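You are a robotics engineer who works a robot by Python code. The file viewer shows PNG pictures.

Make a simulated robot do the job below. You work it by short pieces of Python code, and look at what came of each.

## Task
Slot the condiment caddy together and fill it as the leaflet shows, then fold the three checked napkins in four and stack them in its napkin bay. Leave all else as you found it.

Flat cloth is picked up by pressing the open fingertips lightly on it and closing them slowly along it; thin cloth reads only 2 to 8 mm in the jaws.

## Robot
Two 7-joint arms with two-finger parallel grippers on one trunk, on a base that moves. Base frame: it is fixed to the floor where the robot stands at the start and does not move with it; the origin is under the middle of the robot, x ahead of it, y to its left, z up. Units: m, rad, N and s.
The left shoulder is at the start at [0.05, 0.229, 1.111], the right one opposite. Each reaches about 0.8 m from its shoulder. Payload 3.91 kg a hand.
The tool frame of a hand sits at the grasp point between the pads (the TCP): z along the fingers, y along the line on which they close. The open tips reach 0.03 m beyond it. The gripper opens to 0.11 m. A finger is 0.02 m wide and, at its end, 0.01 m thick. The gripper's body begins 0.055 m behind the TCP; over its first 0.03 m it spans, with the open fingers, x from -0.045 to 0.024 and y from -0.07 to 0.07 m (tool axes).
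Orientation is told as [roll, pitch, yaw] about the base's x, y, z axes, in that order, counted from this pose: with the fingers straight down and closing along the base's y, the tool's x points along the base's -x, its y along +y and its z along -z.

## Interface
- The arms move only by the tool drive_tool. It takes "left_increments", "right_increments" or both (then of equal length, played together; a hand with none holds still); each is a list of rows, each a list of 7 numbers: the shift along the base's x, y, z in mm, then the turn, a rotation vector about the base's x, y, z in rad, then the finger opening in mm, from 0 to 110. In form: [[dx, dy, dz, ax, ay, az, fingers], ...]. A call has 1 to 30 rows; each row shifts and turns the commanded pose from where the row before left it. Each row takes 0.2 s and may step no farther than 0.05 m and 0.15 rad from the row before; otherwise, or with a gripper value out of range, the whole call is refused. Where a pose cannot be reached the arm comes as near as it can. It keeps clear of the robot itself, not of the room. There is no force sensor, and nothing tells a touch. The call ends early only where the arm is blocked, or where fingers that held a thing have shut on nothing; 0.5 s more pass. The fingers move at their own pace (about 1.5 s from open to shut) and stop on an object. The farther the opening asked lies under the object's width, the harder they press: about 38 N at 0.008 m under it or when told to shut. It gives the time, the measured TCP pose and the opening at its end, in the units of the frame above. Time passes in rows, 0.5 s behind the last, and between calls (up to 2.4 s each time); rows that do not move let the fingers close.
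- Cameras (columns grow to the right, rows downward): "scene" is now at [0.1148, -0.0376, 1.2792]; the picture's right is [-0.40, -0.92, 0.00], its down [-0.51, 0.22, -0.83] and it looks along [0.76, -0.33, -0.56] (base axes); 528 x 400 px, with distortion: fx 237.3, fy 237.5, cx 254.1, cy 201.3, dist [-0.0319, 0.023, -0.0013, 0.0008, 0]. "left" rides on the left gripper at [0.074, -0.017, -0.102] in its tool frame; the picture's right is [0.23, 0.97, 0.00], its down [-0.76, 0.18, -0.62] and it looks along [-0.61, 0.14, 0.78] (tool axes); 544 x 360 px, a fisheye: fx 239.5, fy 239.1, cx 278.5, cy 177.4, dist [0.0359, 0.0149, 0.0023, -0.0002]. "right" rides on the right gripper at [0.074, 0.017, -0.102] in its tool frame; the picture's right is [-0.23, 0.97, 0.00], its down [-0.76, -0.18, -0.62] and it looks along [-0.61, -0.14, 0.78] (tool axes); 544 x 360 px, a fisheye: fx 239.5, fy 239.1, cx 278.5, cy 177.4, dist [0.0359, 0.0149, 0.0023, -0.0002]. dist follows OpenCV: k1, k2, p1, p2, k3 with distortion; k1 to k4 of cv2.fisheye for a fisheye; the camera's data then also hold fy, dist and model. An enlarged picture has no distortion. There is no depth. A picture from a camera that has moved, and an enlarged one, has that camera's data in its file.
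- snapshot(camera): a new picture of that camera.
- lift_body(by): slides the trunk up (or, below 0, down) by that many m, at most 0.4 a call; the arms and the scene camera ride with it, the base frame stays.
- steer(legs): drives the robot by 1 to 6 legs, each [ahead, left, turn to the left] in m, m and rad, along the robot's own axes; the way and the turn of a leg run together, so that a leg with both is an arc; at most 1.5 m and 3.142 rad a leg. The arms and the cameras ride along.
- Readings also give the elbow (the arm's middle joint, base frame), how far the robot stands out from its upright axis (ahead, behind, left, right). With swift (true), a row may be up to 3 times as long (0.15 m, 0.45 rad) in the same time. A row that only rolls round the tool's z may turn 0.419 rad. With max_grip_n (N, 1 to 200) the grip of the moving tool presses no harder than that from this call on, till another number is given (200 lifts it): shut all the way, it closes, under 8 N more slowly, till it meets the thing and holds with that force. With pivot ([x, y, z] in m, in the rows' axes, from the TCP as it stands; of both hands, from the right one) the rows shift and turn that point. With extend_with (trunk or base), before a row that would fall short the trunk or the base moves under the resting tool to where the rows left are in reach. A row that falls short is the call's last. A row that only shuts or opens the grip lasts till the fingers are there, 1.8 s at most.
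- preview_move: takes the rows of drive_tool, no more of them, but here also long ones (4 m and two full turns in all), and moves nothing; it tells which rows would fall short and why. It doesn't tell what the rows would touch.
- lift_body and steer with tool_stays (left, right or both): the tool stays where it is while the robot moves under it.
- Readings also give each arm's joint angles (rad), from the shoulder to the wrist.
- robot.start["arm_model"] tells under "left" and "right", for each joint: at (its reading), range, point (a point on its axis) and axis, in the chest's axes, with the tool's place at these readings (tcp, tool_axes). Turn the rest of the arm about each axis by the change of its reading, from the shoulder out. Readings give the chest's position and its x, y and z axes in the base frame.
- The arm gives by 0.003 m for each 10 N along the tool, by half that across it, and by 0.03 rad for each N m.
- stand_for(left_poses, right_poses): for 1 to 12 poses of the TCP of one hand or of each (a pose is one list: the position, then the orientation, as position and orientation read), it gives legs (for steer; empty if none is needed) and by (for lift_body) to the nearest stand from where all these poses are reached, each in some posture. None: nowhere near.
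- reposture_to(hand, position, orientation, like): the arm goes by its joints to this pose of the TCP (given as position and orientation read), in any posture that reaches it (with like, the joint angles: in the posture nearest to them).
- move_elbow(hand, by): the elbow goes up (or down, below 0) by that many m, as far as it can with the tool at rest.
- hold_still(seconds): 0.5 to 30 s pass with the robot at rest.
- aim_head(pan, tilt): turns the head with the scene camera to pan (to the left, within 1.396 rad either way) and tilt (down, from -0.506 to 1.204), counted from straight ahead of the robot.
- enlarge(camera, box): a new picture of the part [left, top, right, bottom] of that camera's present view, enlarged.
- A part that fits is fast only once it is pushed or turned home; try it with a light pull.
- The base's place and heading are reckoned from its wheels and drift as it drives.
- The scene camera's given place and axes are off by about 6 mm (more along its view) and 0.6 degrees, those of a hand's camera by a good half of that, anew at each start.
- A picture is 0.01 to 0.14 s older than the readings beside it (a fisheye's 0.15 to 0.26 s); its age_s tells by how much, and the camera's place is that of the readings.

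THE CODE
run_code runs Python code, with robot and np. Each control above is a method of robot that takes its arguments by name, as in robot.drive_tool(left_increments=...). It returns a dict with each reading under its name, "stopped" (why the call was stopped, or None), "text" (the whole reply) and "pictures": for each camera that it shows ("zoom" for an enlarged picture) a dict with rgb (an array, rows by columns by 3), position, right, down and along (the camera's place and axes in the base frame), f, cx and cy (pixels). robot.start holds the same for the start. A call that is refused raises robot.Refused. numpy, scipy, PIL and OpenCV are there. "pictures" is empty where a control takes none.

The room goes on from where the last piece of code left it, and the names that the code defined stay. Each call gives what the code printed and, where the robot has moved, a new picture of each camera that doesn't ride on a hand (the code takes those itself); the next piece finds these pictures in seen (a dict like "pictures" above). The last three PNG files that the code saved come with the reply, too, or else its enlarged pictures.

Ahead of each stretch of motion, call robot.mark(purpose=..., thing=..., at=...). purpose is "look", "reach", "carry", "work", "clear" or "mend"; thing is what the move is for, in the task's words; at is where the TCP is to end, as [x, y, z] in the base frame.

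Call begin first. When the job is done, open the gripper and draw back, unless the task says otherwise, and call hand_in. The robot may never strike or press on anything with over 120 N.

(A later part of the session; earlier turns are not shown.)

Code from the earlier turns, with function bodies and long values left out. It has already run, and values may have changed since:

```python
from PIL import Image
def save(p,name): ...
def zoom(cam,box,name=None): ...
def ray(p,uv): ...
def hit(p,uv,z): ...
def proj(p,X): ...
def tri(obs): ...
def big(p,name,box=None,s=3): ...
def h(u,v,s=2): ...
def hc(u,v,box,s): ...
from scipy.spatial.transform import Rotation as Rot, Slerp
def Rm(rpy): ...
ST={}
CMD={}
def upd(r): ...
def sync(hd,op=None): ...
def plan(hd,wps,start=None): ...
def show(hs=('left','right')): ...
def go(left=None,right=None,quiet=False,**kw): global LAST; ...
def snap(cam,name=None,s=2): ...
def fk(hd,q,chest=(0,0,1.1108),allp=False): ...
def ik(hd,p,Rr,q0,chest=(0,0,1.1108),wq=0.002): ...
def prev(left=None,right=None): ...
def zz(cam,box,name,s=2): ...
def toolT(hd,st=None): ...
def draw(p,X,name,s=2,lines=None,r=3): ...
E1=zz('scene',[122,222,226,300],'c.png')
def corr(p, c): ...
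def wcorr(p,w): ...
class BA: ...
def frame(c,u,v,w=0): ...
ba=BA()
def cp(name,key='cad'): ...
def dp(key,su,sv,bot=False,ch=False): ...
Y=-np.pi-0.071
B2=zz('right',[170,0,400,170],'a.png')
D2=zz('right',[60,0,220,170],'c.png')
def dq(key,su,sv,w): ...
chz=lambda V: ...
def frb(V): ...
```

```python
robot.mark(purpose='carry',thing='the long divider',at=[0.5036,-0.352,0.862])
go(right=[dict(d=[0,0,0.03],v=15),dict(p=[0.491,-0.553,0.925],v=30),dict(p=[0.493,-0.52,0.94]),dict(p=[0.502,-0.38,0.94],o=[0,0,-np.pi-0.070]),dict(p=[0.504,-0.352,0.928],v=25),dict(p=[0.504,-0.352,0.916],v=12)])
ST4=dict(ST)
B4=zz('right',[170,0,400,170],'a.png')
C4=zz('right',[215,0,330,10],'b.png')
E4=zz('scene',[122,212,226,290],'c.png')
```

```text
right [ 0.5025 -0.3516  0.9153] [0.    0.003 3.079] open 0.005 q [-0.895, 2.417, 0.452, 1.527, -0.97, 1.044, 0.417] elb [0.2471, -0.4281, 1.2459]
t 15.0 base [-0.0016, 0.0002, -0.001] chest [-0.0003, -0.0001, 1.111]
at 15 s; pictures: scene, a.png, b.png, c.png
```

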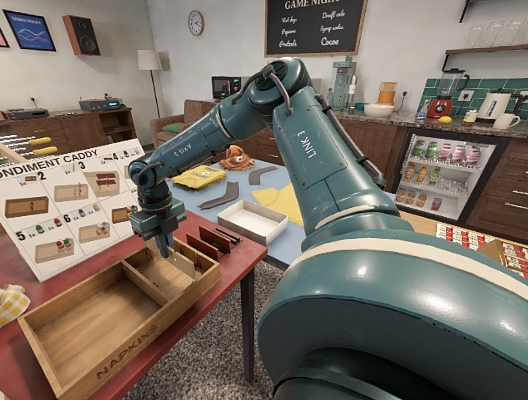

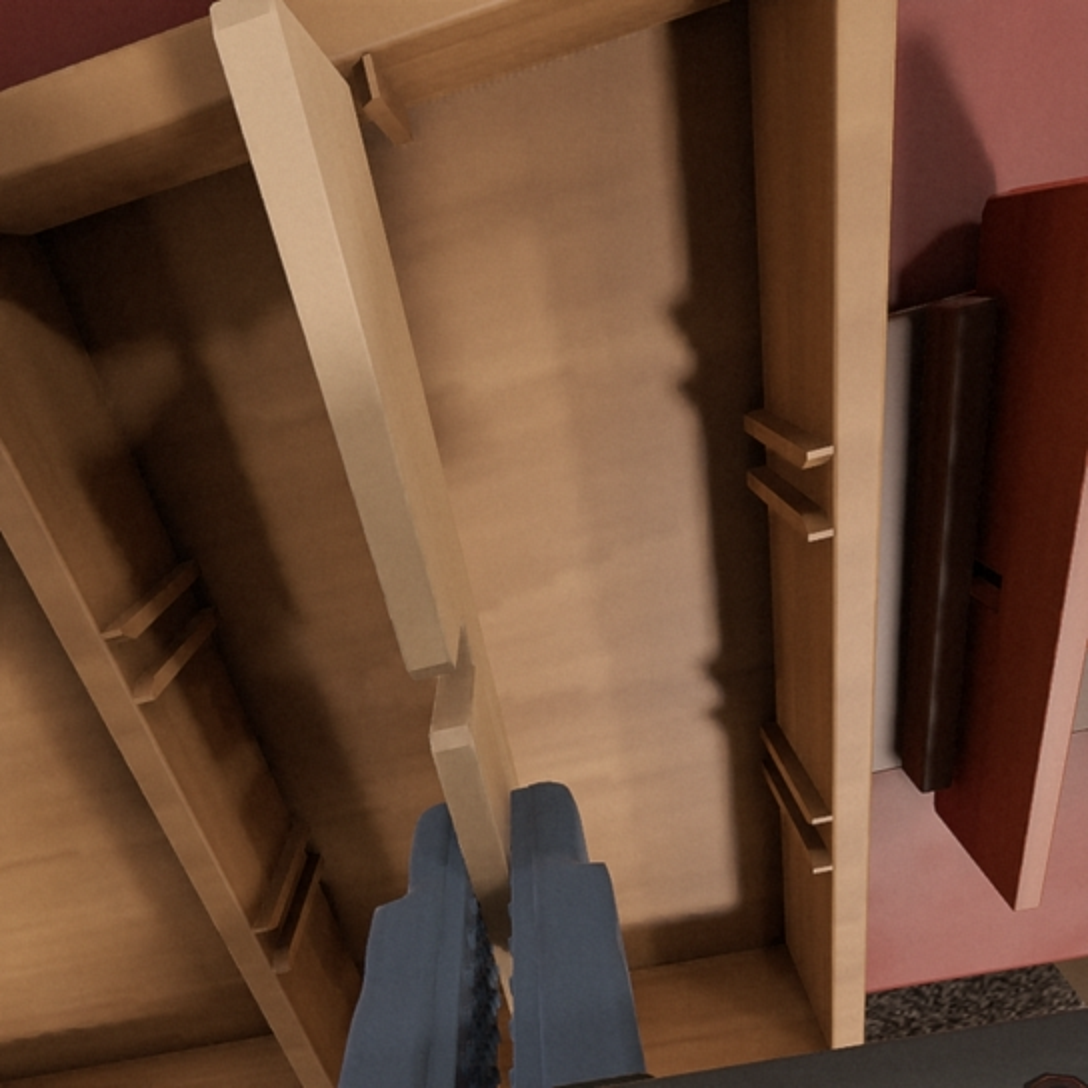

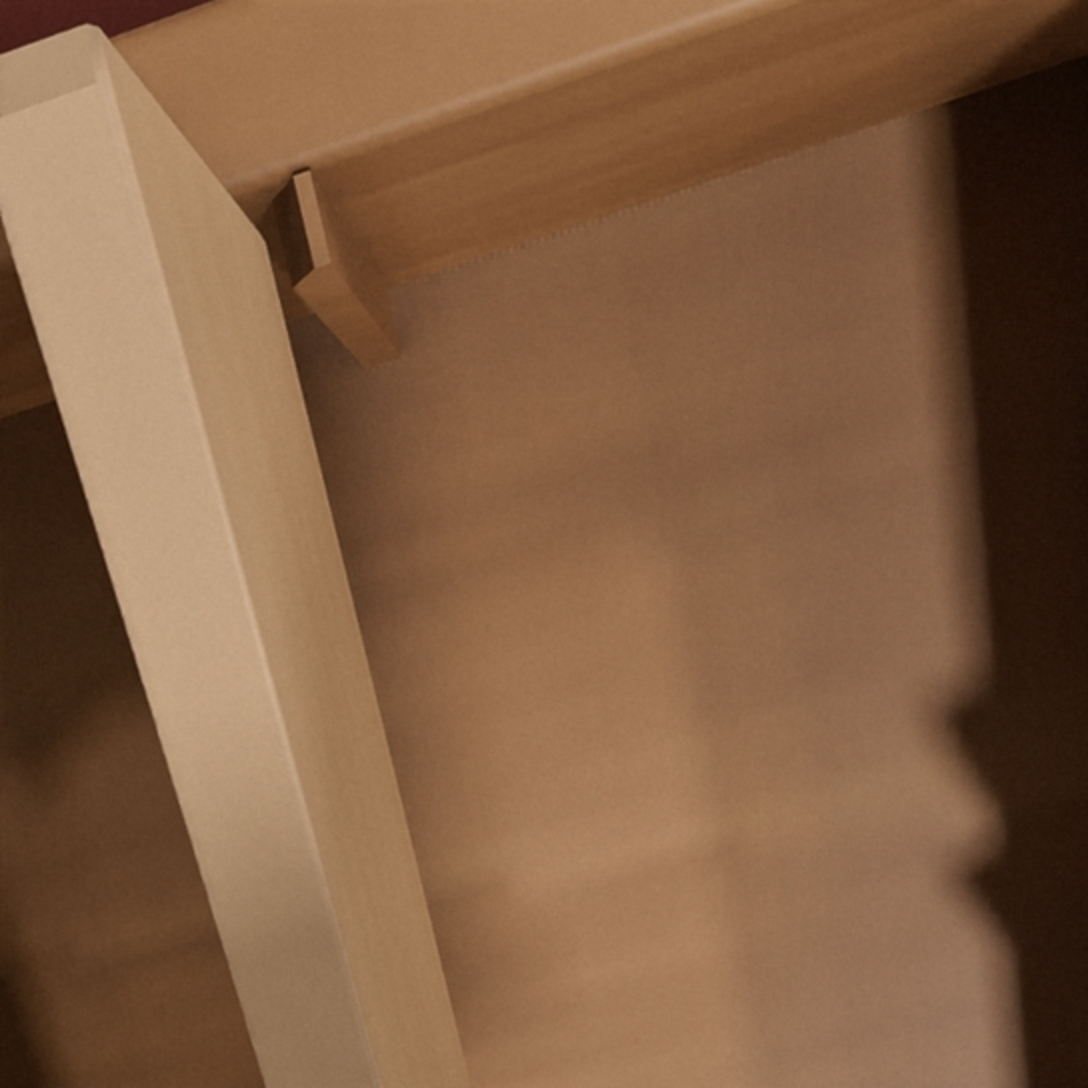

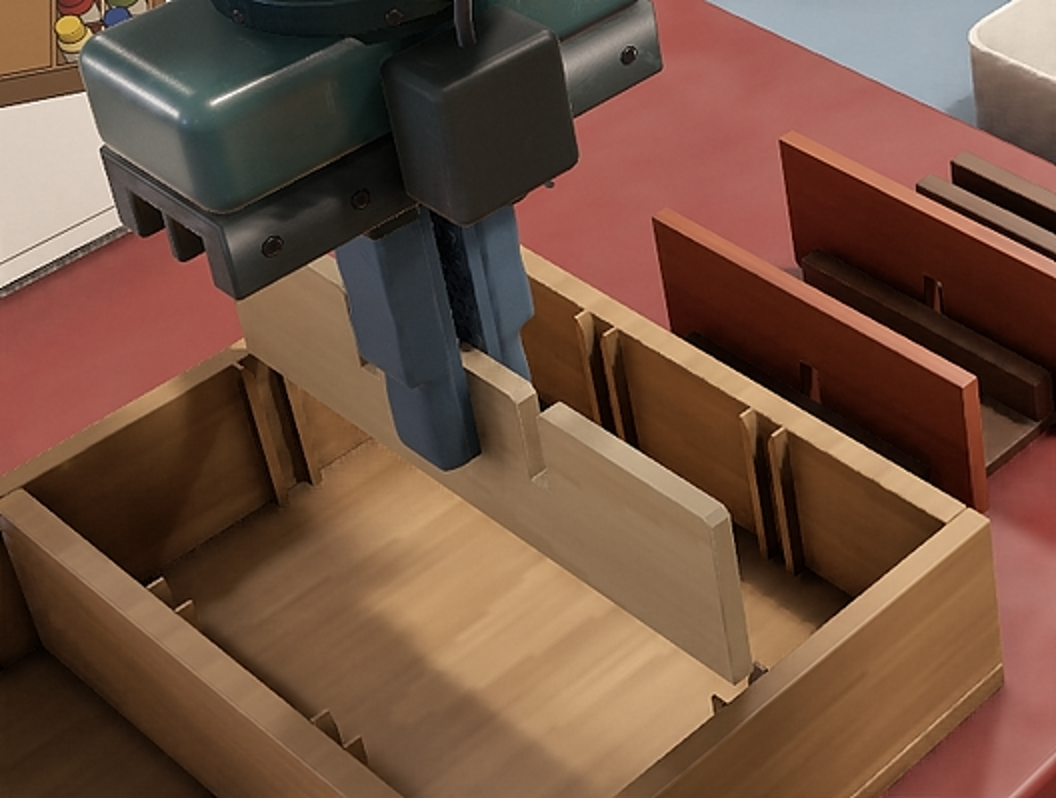

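```python
ba.par('p4',np.zeros(6),np.array([.0015]*3+[.004]*3))
ba.par('Lh',[0.504,-0.352,-0.07,0.909],0.02); ba.par('Lh_t',[0,0],0.006)
def hp(key,su,sv,w,ch=False,L=True):
    def fn(V):
        l,t,H=V['dd'][3:] if L else V['dd'][:3]; c=V[key]; tt=V[key+'_t']
        x=np.array([su*(l/2-(V['ch'][0] if ch else 0)),sv*t/2,{'top':0,'ch':-V['ch'][0],'bot':-H}[w]])
        return np.array([c[0],c[1],c[3]])+Rot.from_euler('xyz',[tt[0],tt[1],c[2]]).apply(x)
    return fn
for k,uv in {'fr':(366,55),'m1':(104,637),'m2':(135,702),'r1':(833,450),'r2':(832,535),'r3':(831,820),'r4':(830,870)}.items(): ba.add(B4,'cR','p4',cp(k),h(*uv),0.8)
ba.add(C4,'cR','p4',cp('fr'),h(302,171),1.0)
ba.add(C4,'cR','p4',hp('Lh',1,-1,'bot'),h(265,240),1.0); ba.add(C4,'cR','p4',hp('Lh',1,-1,'ch'),h(101,26),2); ba.add(B4,'cR','p4',hp('Lh',1,1,'ch'),h(211,8),1.5)
for fn,uv in [(hp('Lh',-1,1,'bot'),(734,684)),(hp('Lh',-1,-1,'bot'),(752,671)),(hp('Lh',-1,1,'top',True),(705,514)),(hp('Lh',-1,-1,'top',True),(722,503)),(hp('Lh',1,1,'bot'),(249,352))]: ba.add(E4,'cS',None,fn,h(*uv),0.8)
ba.solve()
V=ba.V()
def incad(X,key='cad'):
    c=ba.V()[key]; d=np.array(X)-[c[0],c[1],c[3]]; return Rot.from_euler('z',-c[2]).apply(d)*1000
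for su in(1,-1): print(su,incad((hp('Lh',su,1,'bot')(V)+hp('Lh',su,-1,'bot')(V))/2),V['dim'][0]*500)
print(CMD['right'][0],CMD['right'][1].as_euler('xyz'))
```

```text
cR [ 0.0015 -0.0007 -0.0019 -0.0075 -0.0043 -0.0024] +- [0.0004 0.0005 0.0015 0.0017 0.0022 0.0026]
cS [ 0.0011  0.0051  0.0183 -0.0067  0.0043  0.0024] +- [0.0019 0.0019 0.0027 0.0022 0.003  0.0021]
p0 [-0.0011  0.0002 -0.001   0.0015  0.002  -0.0039] +- [0.0014 0.0012 0.0012 0.0026 0.0029 0.0029]
p1 [-0.  0.  0.  0.  0.  0.] +- [0. 0. 0. 0. 0. 0.]
cad [ 0.5048 -0.352  -0.071   0.8562] +- [0.0007 0.0005 0.0031 0.0014]
dim [0.1962 0.1286 0.0077 0.0074 0.1898 0.0062 0.0337 0.0565] +- [0.0009 0.0006 0.0001 0.0003 0.0013 0.0001 0.0002 0.0005]
r1 [ 0.4971 -0.4607 -0.0733  0.8534] +- [0.0007 0.0004 0.0035 0.0014]
r2 [ 0.4937 -0.5101 -0.0723  0.8535] +- [0.0007 0.0005 0.0035 0.0014]
L [ 0.4903 -0.5597 -0.0718  0.8536] +- [0.0008 0.0007 0.0033 0.0014]
dd [0.1269 0.0053 0.0471 0.1941 0.0056 0.0493] +- [0.0006 0.0001 0.0005 0.0009 0.0002 0.0004]
ch [0.0015] +- [0.0003]
p2 [ 0.0005  0.0003  0.     -0.0008 -0.001  -0.0059] +- [0.0005 0.0007 0.0005 0.0015 0.0016 0.001 ]
p4 [-0.0002 -0.0017 -0.0002 -0.0005  0.0027 -0.0039] +- [0.0006 0.0007 0.0005 0.003  0.0028 0.0014]
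Lh [ 0.5034 -0.3527 -0.0737  0.909 ] +- [0.0007 0.0006 0.0037 0.0014]
Lh_t [0.0106 0.0032] +- [0.004  0.0029]
rms 0.8465741579821007 bad []
1 [95.4815 -0.5787  3.1818] 98.1057485817157
-1 [-98.5987  -0.0543   3.8008] 98.1057485817157
[ 0.504 -0.352  0.916] [0.     0.     3.0716]
at 15 s; pictures: none, as the robot has not moved
```

```python
go(right=[dict(d=[0.0015,0.0002,0],n=1),dict(n=1),dict(d=[0,0,-0.014],v=5)])
C5=zz('right',[215,0,330,10],'b.png')
E5=zz('scene',[122,212,226,290],'c.png')
```

```text
right [ 0.5046 -0.352   0.9018] [0.    0.003 3.079] open 0.005 q [-0.93, 2.424, 0.452, 1.515, -0.972, 1.016, 0.414] elb [0.253, -0.4262, 1.24]
t 16.4 base [-0.0016, 0.0002, -0.001] chest [-0.0002, -0.0001, 1.111]
at 16 s; pictures: scene, b.png, c.png
```

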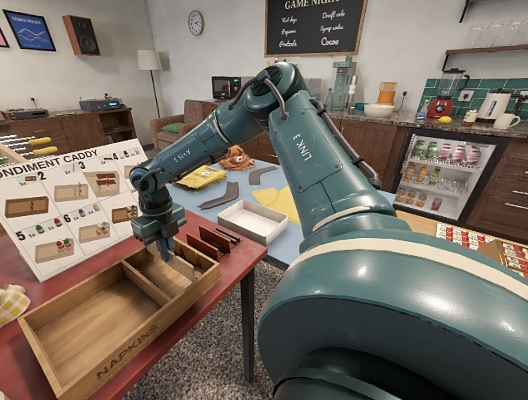

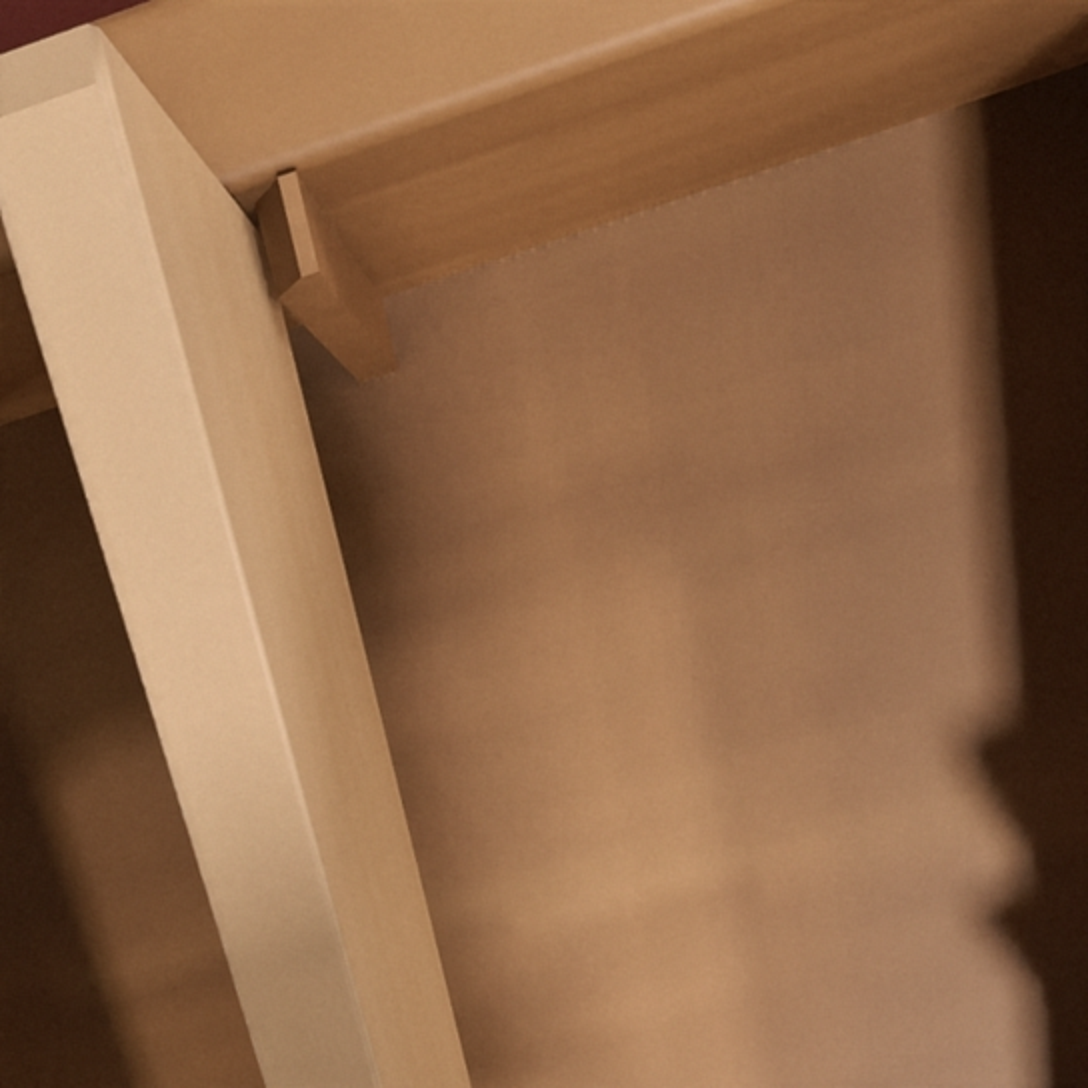

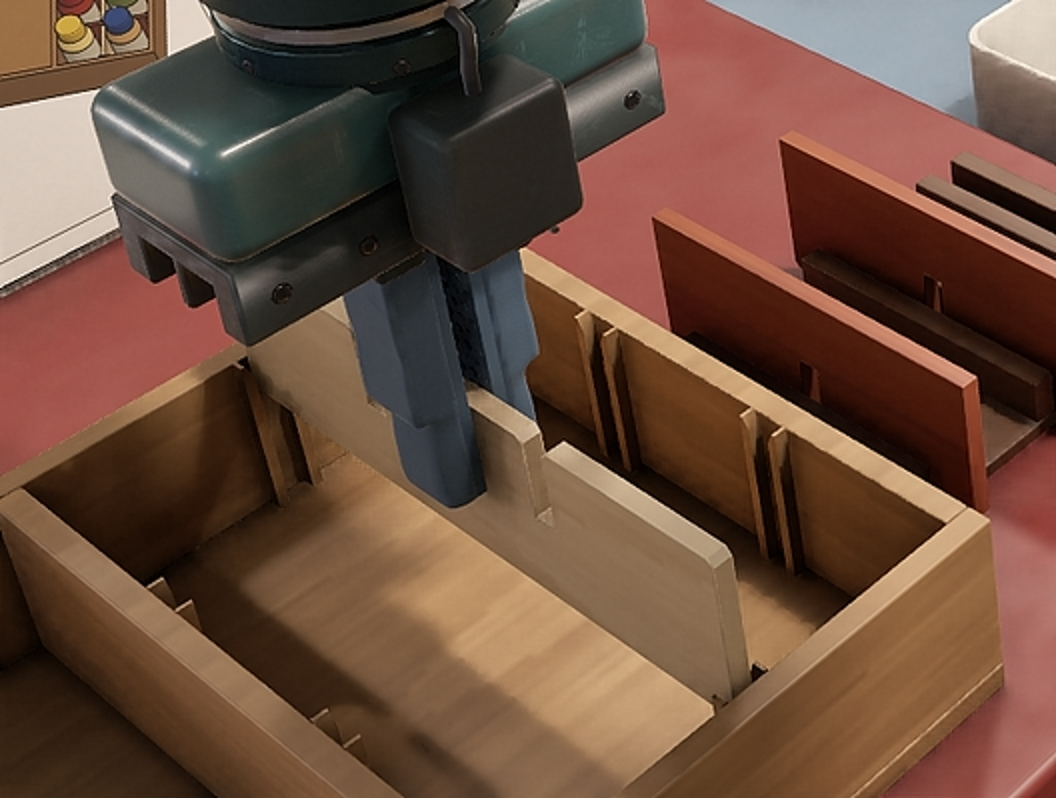

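```python
robot.mark(purpose='work',thing='the long divider',at=[0.505,-0.352,0.858])
go(right=[dict(d=[0,0,-0.030],v=10),dict(d=[0,0,-0.014],v=5)])
print(CMD['right'][0])
C6=zz('right',[215,0,330,10],'b.png')
E6=zz('scene',[122,212,226,290],'c.png')
```

```text
right [ 0.5047 -0.3513  0.8624] [0.004 0.003 3.074] open 0.005 q [-1.025, 2.445, 0.443, 1.494, -0.986, 0.93, 0.424] elb [0.2671, -0.421, 1.2219]
t 17.9 base [-0.0016, 0.0002, -0.001] chest [-0.001, 0.0005, 1.1111]
[ 0.5055 -0.3518  0.858 ]
at 18 s; pictures: scene, b.png, c.png
```

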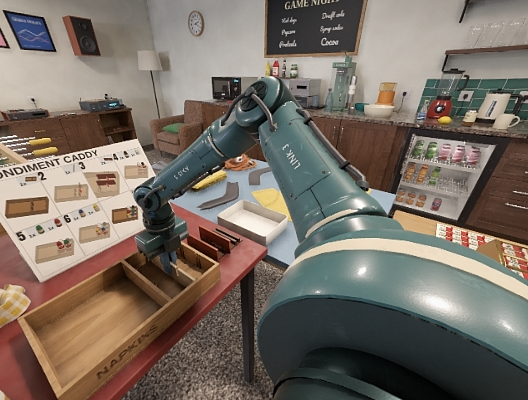

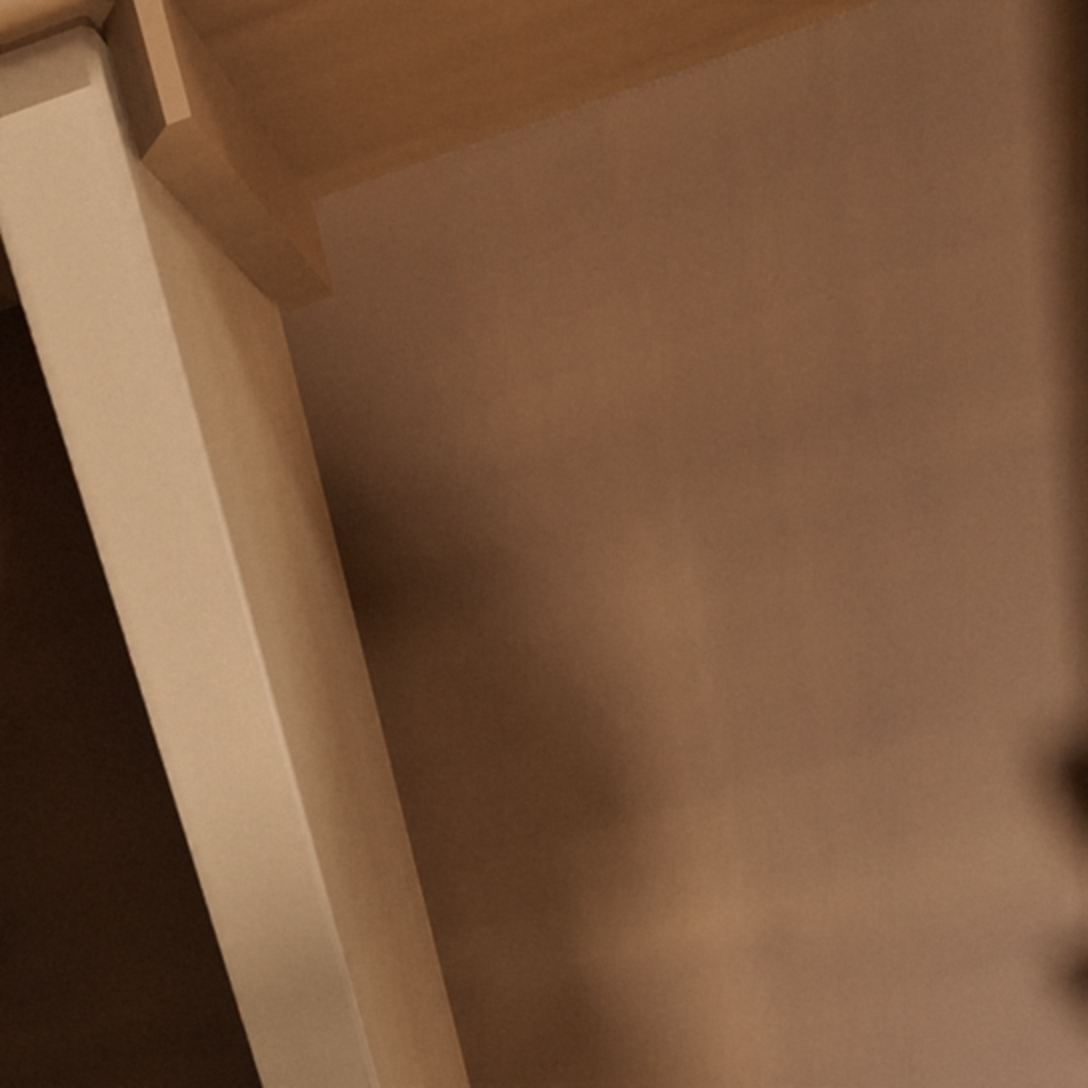

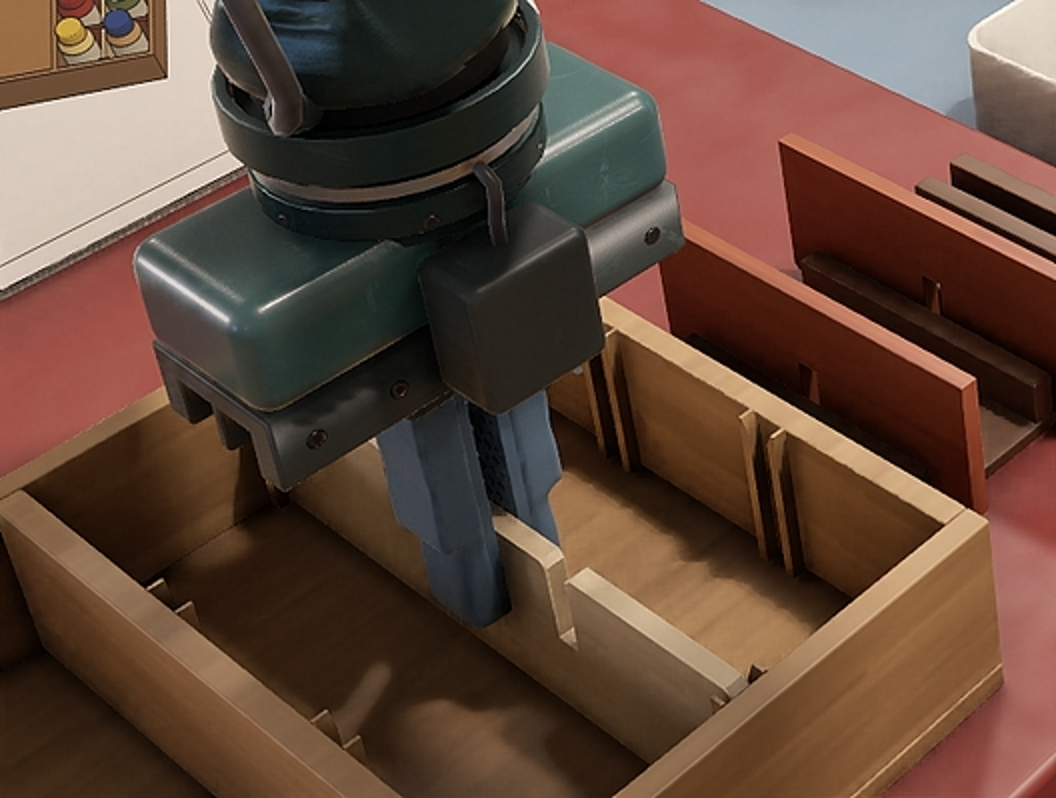

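```python
go(right=[dict(d=[0,0,-0.009],v=3)])
print(CMD['right'][0])
C7=zz('right',[215,0,330,10],'b.png')
E7=zz('scene',[122,212,226,290],'c.png')
```

```text
right [ 0.5048 -0.351   0.8624] [0.007 0.003 3.074] open 0.005 q [-1.03, 2.449, 0.443, 1.487, -0.984, 0.93, 0.424] elb [0.269, -0.42, 1.2211]
t 18.8 base [-0.0016, 0.0002, -0.001] chest [-0.0024, 0.0011, 1.1113]
[ 0.5055 -0.3518  0.849 ]
at 19 s; pictures: scene, b.png, c.png
```

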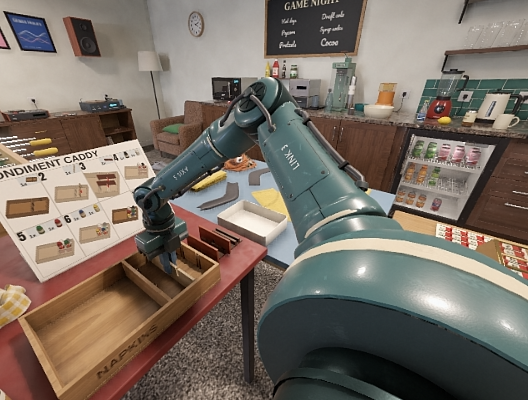

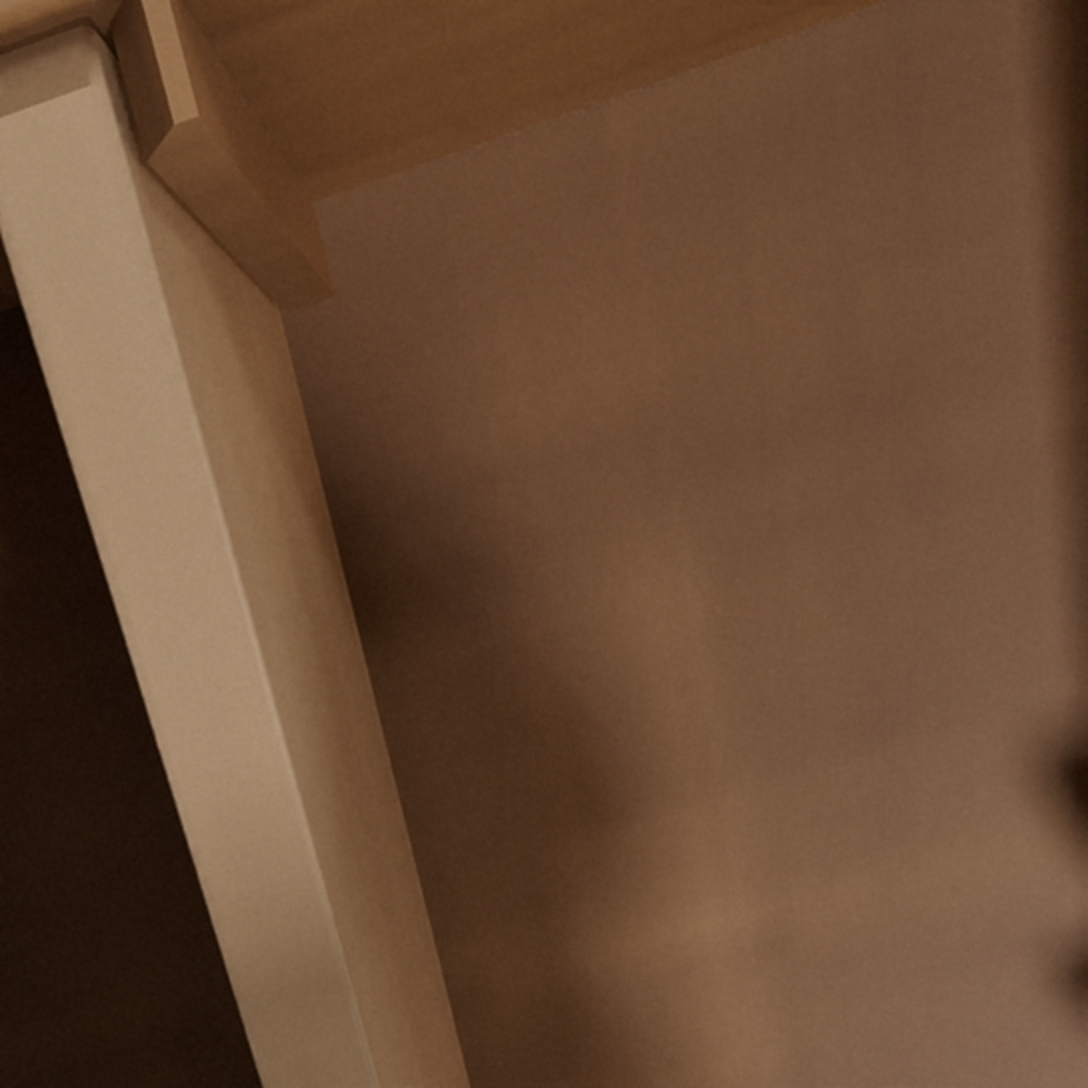

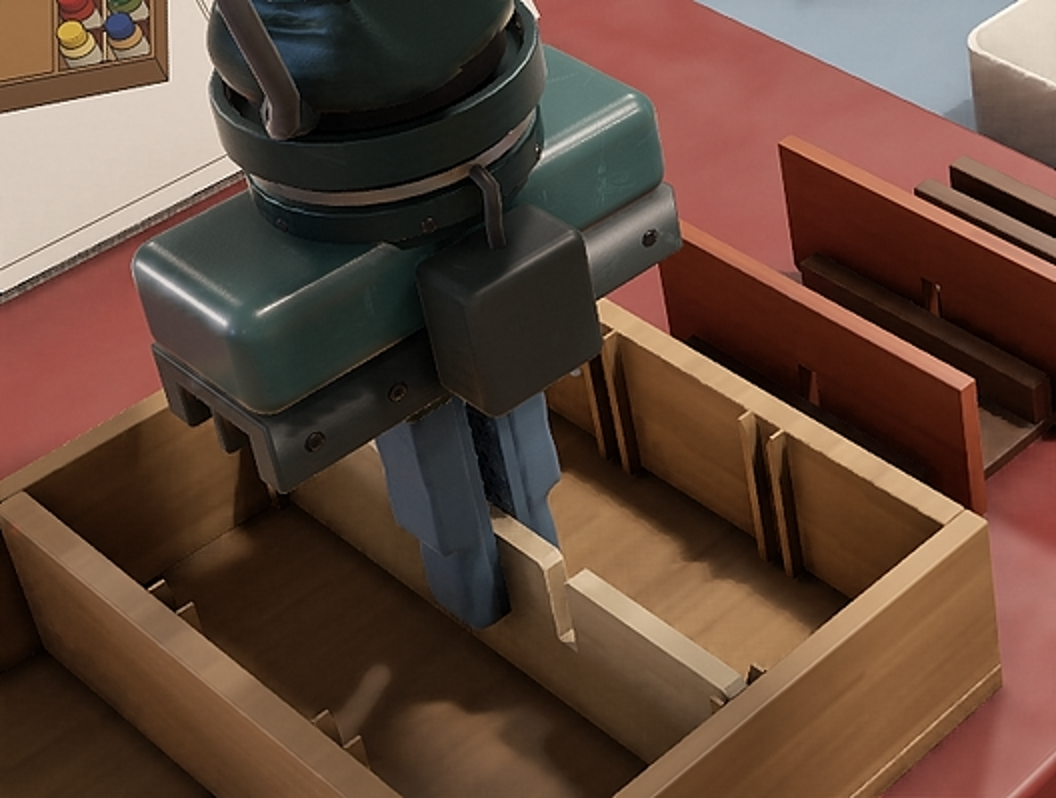

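```python
go(right=[dict(p=[0.5055,-0.3518,0.862],v=7),dict(p=[0.5055,-0.3518,0.8655],n=2)])
C8=zz('right',[215,0,330,10],'b.png')
E8=zz('scene',[122,212,226,290],'c.png')
```

```text
right [ 0.5047 -0.3515  0.8654] [0.    0.004 3.074] open 0.005 q [-1.012, 2.442, 0.438, 1.501, -0.981, 0.934, 0.424] elb [0.265, -0.422, 1.224]
t 19.9 base [-0.0016, 0.0002, -0.001] chest [0.0001, 0.0, 1.1109]
at 20 s; pictures: scene, b.png, c.png
```

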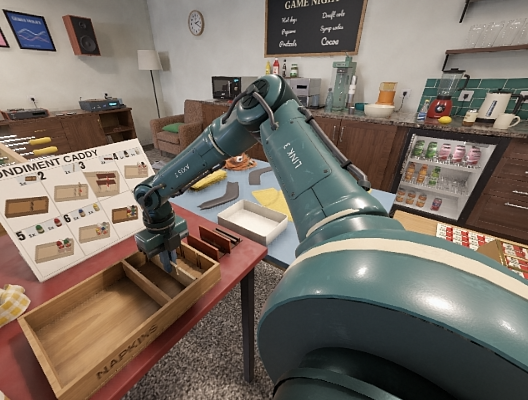

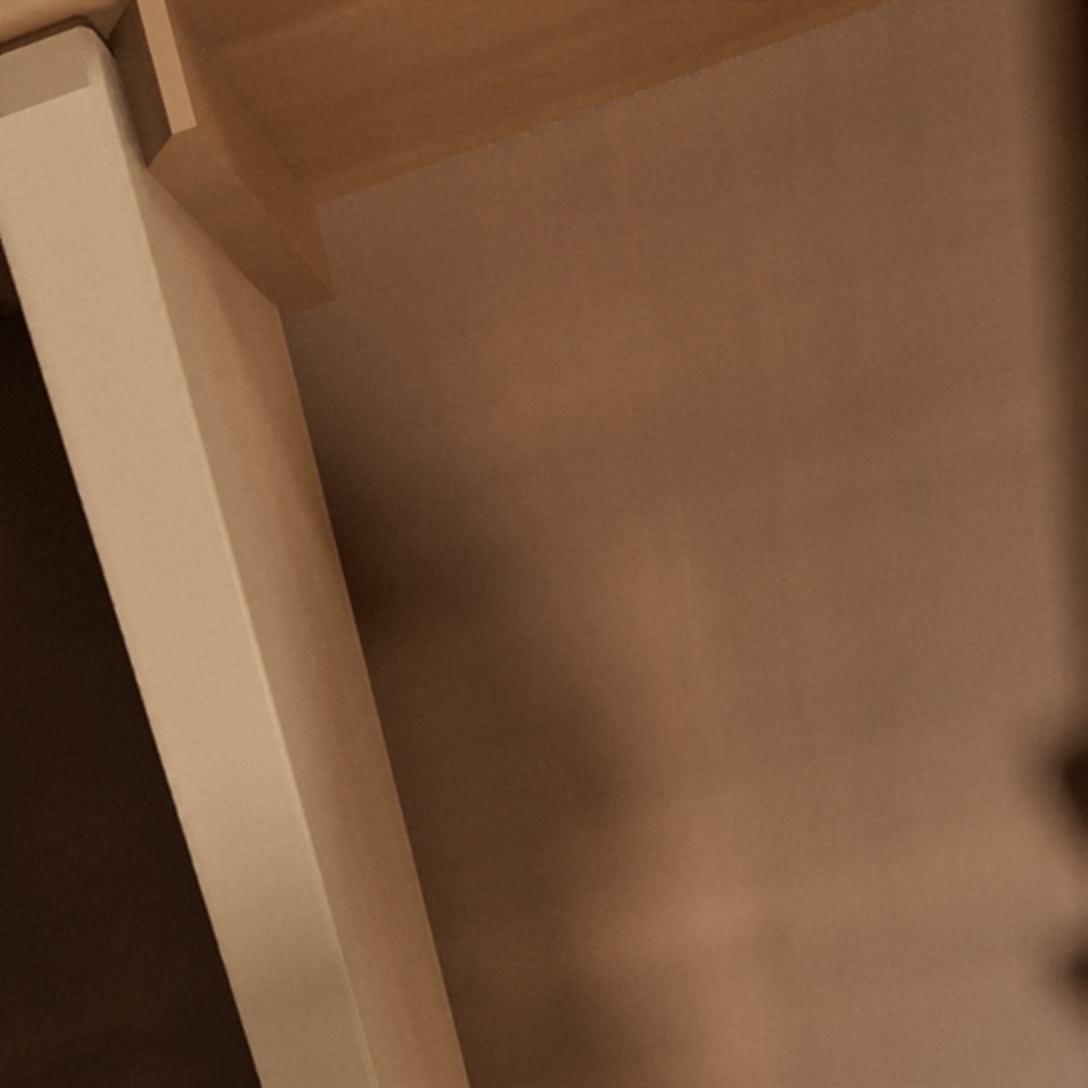

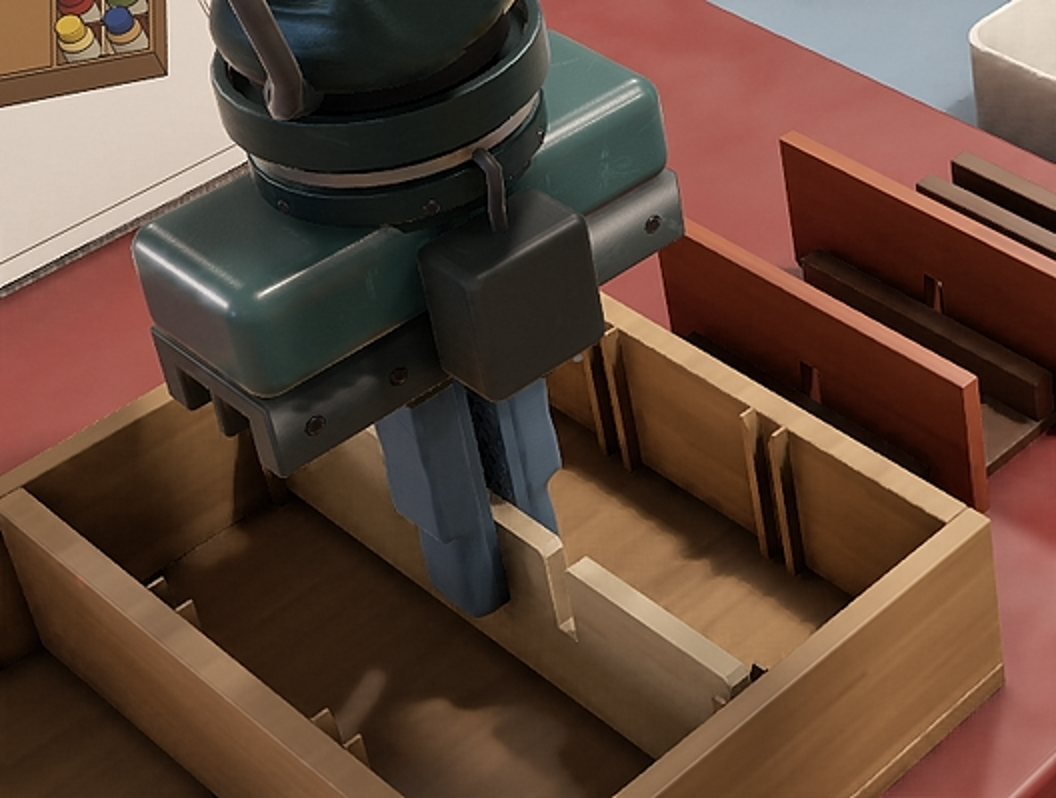

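```python
V=ba.V()
def onplane(p,uv,n,X0):
    d=ray(p,uv)[0]; o=np.array(p['position']); return o+d*((X0-o)@n)/(d@n)
c=V['cad']; eu=np.array([np.cos(c[2]),np.sin(c[2]),0]); ev=np.array([-np.sin(c[2]),np.cos(c[2]),0]); c0=np.array([c[0],c[1],c[3]])
e1=ba.cam(E1,'cS',None); e7=ba.cam(E7,'cS',None); e8=ba.cam(E8,'cS',None); e6=ba.cam(E6,'cS',None)
print('floor corner',incad(onplane(e1,h(487,268),ev,c0-ev*V['dim'][1]/2)),incad(onplane(e1,h(850,497),ev,c0-ev*V['dim'][1]/2)))
print('floor far',incad(onplane(e1,h(200,447),eu,c0+eu*V['dim'][0]/2)))
for nm,e,P in(('6',e6,[(707,0)]),): pass
Li,Wi=V['dim'][:2]
fl=lambda z:[frame(c,Li/2,.003,z),frame(c,-Li/2,.003,z)]
draw(e6,None,'a.png',2,lines=[fl(-0.050),fl(0),[frame(c,Li/2,Wi/2,-.05),frame(c,Li/2,-Wi/2,-.05),frame(c,-Li/2,-Wi/2,-.05)]])
Image.open('a.png').crop((400,430,900,798)).resize((1250,920),Image.BICUBIC).point(lambda x:min(255,int(x*1.5))).save('a.png')
```

```text
floor corner [ 98.6763 -64.3046 -49.3492] [-57.3177 -64.3046 -48.9133]
floor far [ 98.1057  28.1758 -48.61  ]
at 20 s; pictures: a.png
```

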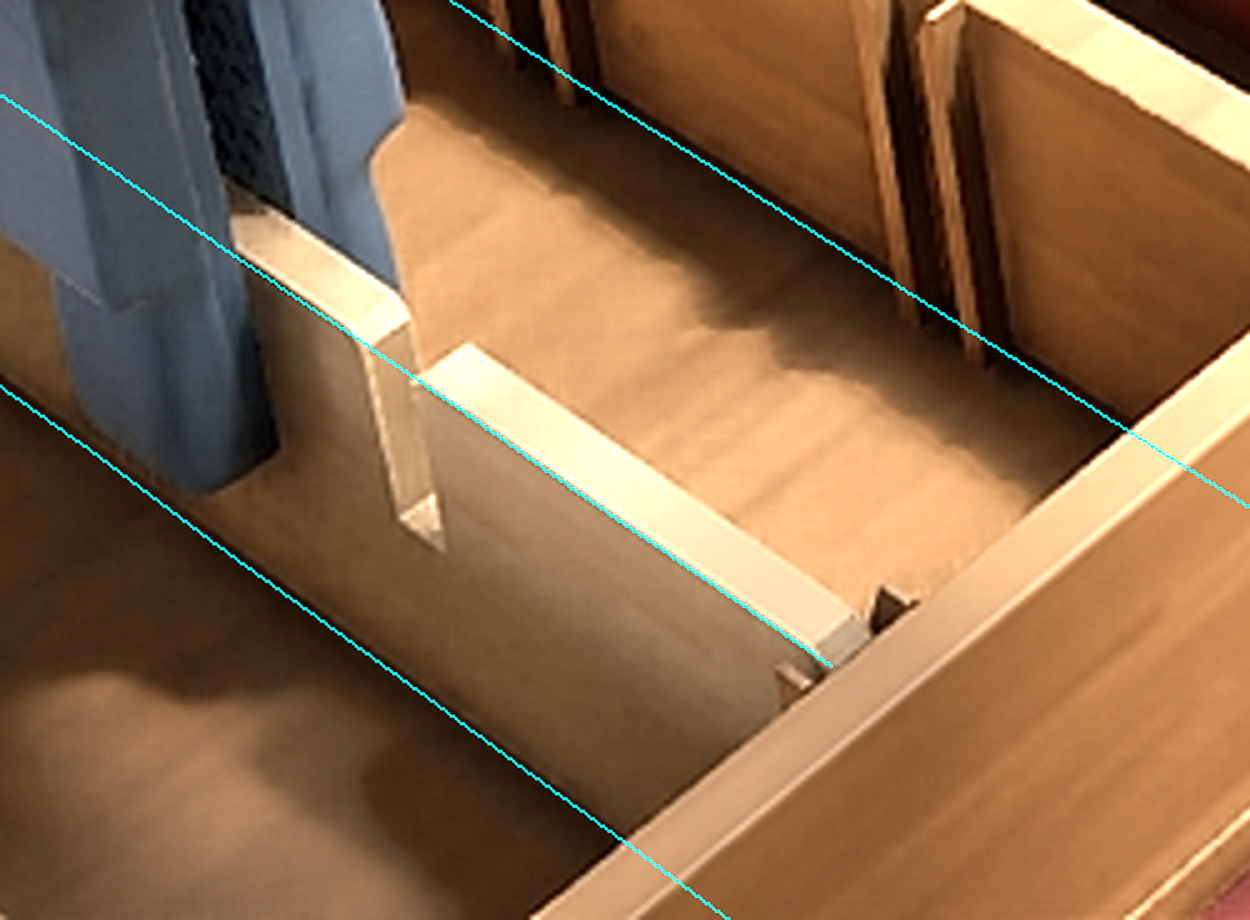

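```python
go(right=[dict(p=[0.5055,-0.3518,0.857],v=5),dict(p=[0.5055,-0.3518,0.861],n=1),dict(g=22,n=1)])
g1=frame(V['r1'],-0.018,0); print(g1)
robot.mark(purpose='reach',thing='the first cross divider',at=[g1[0],g1[1],0.86])
go(right=[dict(d=[0,0,0.035],v=18),dict(p=[0.499,-0.38,0.912],v=30),dict(p=[g1[0]+.004,-0.44,0.912],v=30),dict(p=[g1[0]+.001,g1[1]+.0005,0.897],v=15)])
ST9=dict(ST)
B9=zz('right',[170,0,400,170],'a.png')
E9=zz('scene',[122,212,226,290],'c.png')
```

```text
right [ 0.5047 -0.351   0.8606] [0.003 0.002 3.074] open 0.0222 q [-1.023, 2.449, 0.436, 1.497, -0.983, 0.925, 0.426] elb [0.2679, -0.4211, 1.2219]
t 21.0 base [-0.0016, 0.0002, -0.001] chest [-0.0001, 0.0, 1.1109]
[ 0.4792 -0.4594  0.8534]
right [ 0.4792 -0.4588  0.8964] [0.001 0.    3.072] open 0.0222 q [-0.876, 2.222, 0.361, 1.428, -1.019, 1.073, 0.182] elb [0.2111, -0.471, 1.2207]
t 23.3 base [-0.0016, 0.0002, -0.001] chest [0.0001, 0.0, 1.1113]
at 23 s; pictures: scene, a.png, c.png
```

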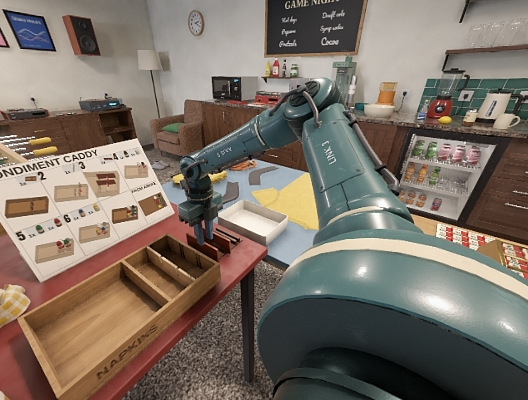

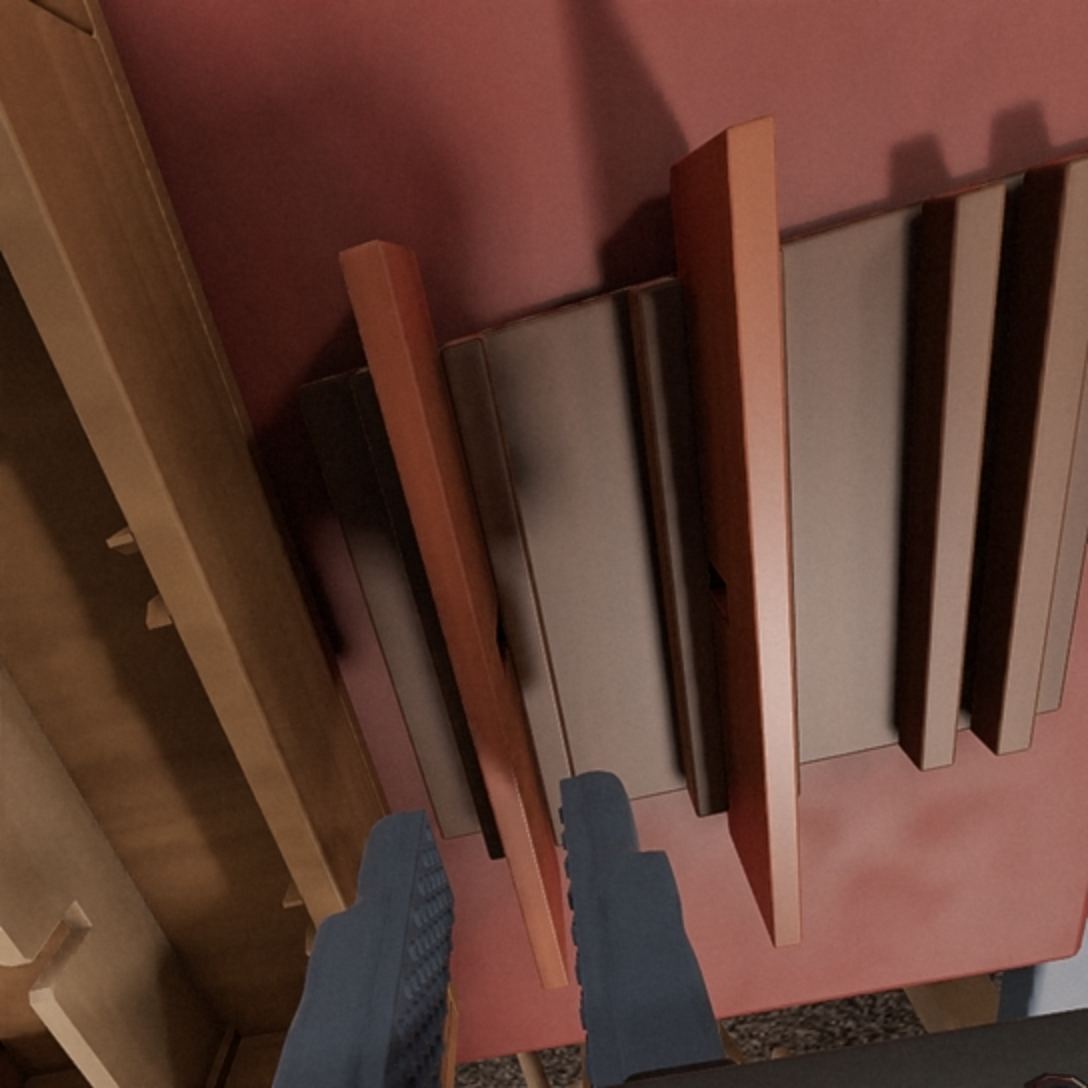

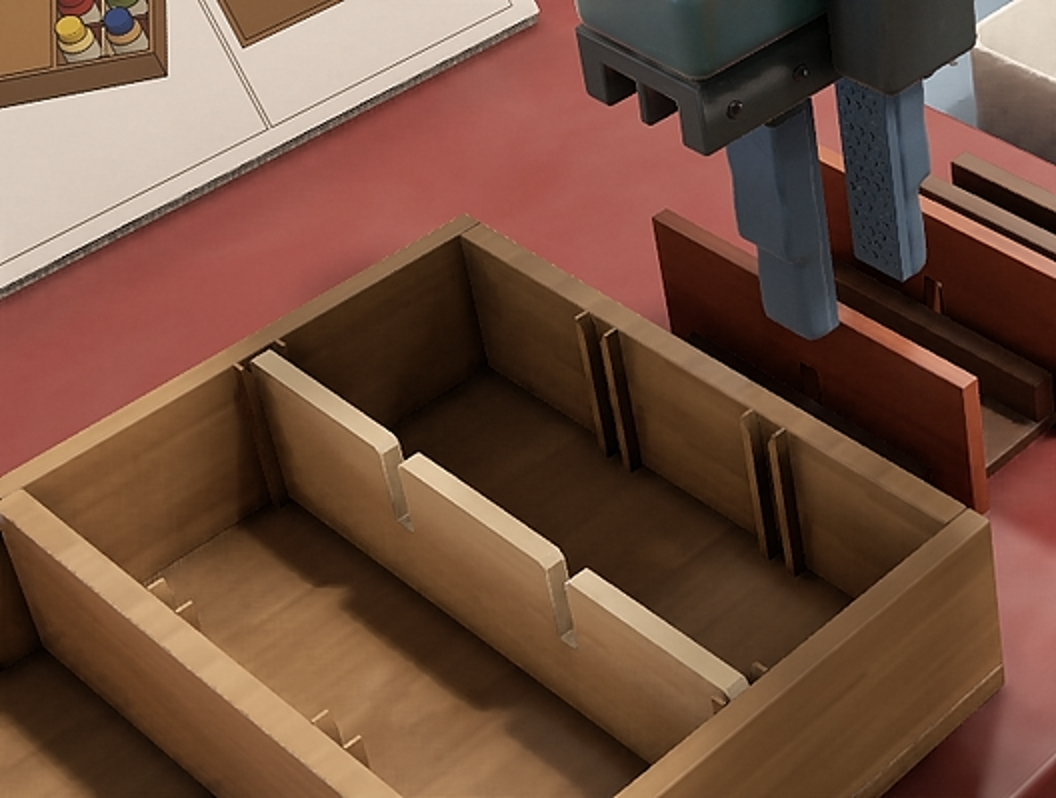

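```python
ba.par('p9',np.zeros(6),np.array([.0015]*3+[.004]*3))
for fn,uv in [(dp('r1',1,1),(340,252)),(dp('r1',1,-1),(378,240)),(dp('r1',1,-1,True),(414,251)),(dp('r1',-1,1),(543,989)),(dp('r1',-1,-1),(568,985)),(dp('r2',1,1),(727,128)),(dp('r2',1,-1),(772,115)),(dp('r2',1,1,True),(672,166)),(dp('r2',-1,1),(775,947)),(dp('r2',-1,-1),(801,944)),(cp('r2'),(173,623))]:
    ba.add(B9,'cR','p9',fn,h(*uv),0.8)
ba.solve(); V=ba.V()
def intool(X,pose,st,hd='right'):
    V=ba.V(); p,T=toolT(hd,st); w=V[pose]; cpos=p+T@np.array([0.074,0.017 if hd=='right' else -0.017,-0.102])
    Rw=Rot.from_rotvec(w[3:]).as_matrix(); p2=cpos+w[:3]+Rw@(p-cpos)
    return (Rw@T).T@(np.array(X)-p2)*1000
for su in(1,0,-1): print(su,intool(frame(V['r1'],su*0.0635,0),'p9',ST9))
```

```text
cR [ 0.0015 -0.0007 -0.0021 -0.0076 -0.0046 -0.0027] +- [0.0004 0.0005 0.0015 0.0016 0.0022 0.0026]
cS [ 0.0014  0.0051  0.0177 -0.0067  0.0041  0.0025] +- [0.0019 0.0019 0.0026 0.0021 0.003  0.0021]
p0 [-0.0013  0.0004 -0.001   0.0018  0.0022 -0.0038] +- [0.0014 0.0012 0.0012 0.0026 0.003  0.0029]
p1 [-0.  0.  0.  0.  0.  0.] +- [0. 0. 0. 0. 0. 0.]
cad [ 0.5049 -0.3518 -0.0712  0.8561] +- [0.0007 0.0005 0.0031 0.0014]
dim [0.1965 0.1288 0.0077 0.0075 0.1902 0.0063 0.0337 0.0565] +- [0.0009 0.0006 0.0001 0.0003 0.0013 0.0001 0.0002 0.0005]
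r1 [ 0.4973 -0.4606 -0.073   0.8532] +- [0.0007 0.0004 0.0034 0.0014]
r2 [ 0.4937 -0.5101 -0.0723  0.8534] +- [0.0007 0.0005 0.0034 0.0014]
L [ 0.4903 -0.5597 -0.0716  0.8534] +- [0.0008 0.0007 0.0034 0.0014]
dd [0.1271 0.0053 0.0472 0.1943 0.0056 0.0493] +- [0.0006 0.0001 0.0005 0.0009 0.0002 0.0004]
ch [0.0015] +- [0.0003]
p2 [ 0.0006  0.0003 -0.0001 -0.0011 -0.0009 -0.0058] +- [0.0005 0.0006 0.0005 0.0015 0.0016 0.001 ]
p4 [-0.0002 -0.0016 -0.0003 -0.0002  0.0023 -0.0041] +- [0.0006 0.0007 0.0005 0.0029 0.0027 0.0014]
Lh [ 0.5034 -0.3526 -0.0739  0.9089] +- [0.0007 0.0006 0.0037 0.0014]
Lh_t [0.0111 0.0033] +- [0.004  0.0029]
p9 [-0.0007 -0.0007  0.0014  0.0011 -0.0004 -0.0063] +- [0.0005 0.0005 0.0006 0.0029 0.0026 0.0017]
rms 0.8455170249541638 bad []
1 [82.1236  0.1319 44.5667]
0 [18.6238  0.3151 44.5486]
-1 [-44.8759   0.4983  44.5306]
at 23 s; pictures: none, as the robot has not moved
```

```python
go(right=[dict(d=[0,-0.0003,-0.0375],v=15),dict(g=0,n=1)])
c=V['cad']; tg=frame(c,0.0337,0.0186); print(tg)
Y2=-1.5*np.pi-0.068
r=prev(right=[dict(d=[0,0,0.075]),dict(p=[tg[0],tg[1],0.93],o=[0,0,Y2]),dict(p=[tg[0],tg[1],0.85])])
if ST['right_opening']>0.003 and r['every row is in reach']:
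    robot.mark(purpose='carry',thing='the first cross divider',at=[tg[0],tg[1],0.862])
    go(right=[dict(d=[0,0,0.03],v=15),dict(d=[0.002,0.004,0.036],v=30),dict(p=[tg[0]+.0005,tg[1]+.001,0.932],o=[0,0,Y2],w=0.14),dict(p=[tg[0]+.001,tg[1]+.001,0.915],v=10)])
    ST10=dict(ST)
    B10=zz('right',[170,0,400,170],'a.png')
    E10=zz('scene',[122,212,226,290],'c.png')
```

```text
right [ 0.4792 -0.4586  0.8586] [ 0.003 -0.001  3.072] open 0.0053 q [-0.977, 2.234, 0.367, 1.408, -1.019, 0.988, 0.178] elb [0.223, -0.469, 1.2058]
t 24.9 base [-0.0016, 0.0002, -0.001] chest [-0.0, 0.0, 1.1113]
[ 0.5398 -0.3357  0.8561]
every row is in reach
at 25 s; pictures: scene
```

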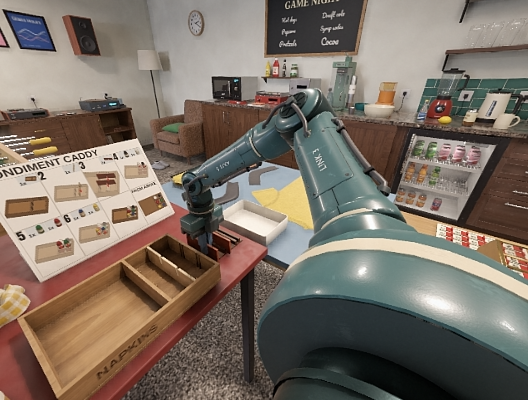

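```python
robot.mark(purpose='carry',thing='the first cross divider',at=[tg[0],tg[1],0.862])
go(right=[dict(d=[0,0,0.03],v=15),dict(d=[0.002,0.004,0.036],v=30),dict(p=[tg[0]+.0005,tg[1]+.001,0.932],o=[0,0,Y2],w=0.14),dict(p=[tg[0]+.001,tg[1]+.001,0.915],v=10)])
ST10=dict(ST)
B10=zz('right',[170,0,400,170],'a.png')
E10=zz('scene',[122,212,226,290],'c.png')
```

```text
right [ 0.539  -0.3349  0.9143] [-0.002  0.     1.508] open 0.0053 q [-1.026, 2.487, 0.576, 1.356, -0.953, 1.108, 1.967] elb [0.275, -0.4091, 1.2271]
t 29.0 base [-0.0016, 0.0002, -0.001] chest [-0.0, 0.0, 1.111]
at 29 s; pictures: scene, a.png, c.png
```

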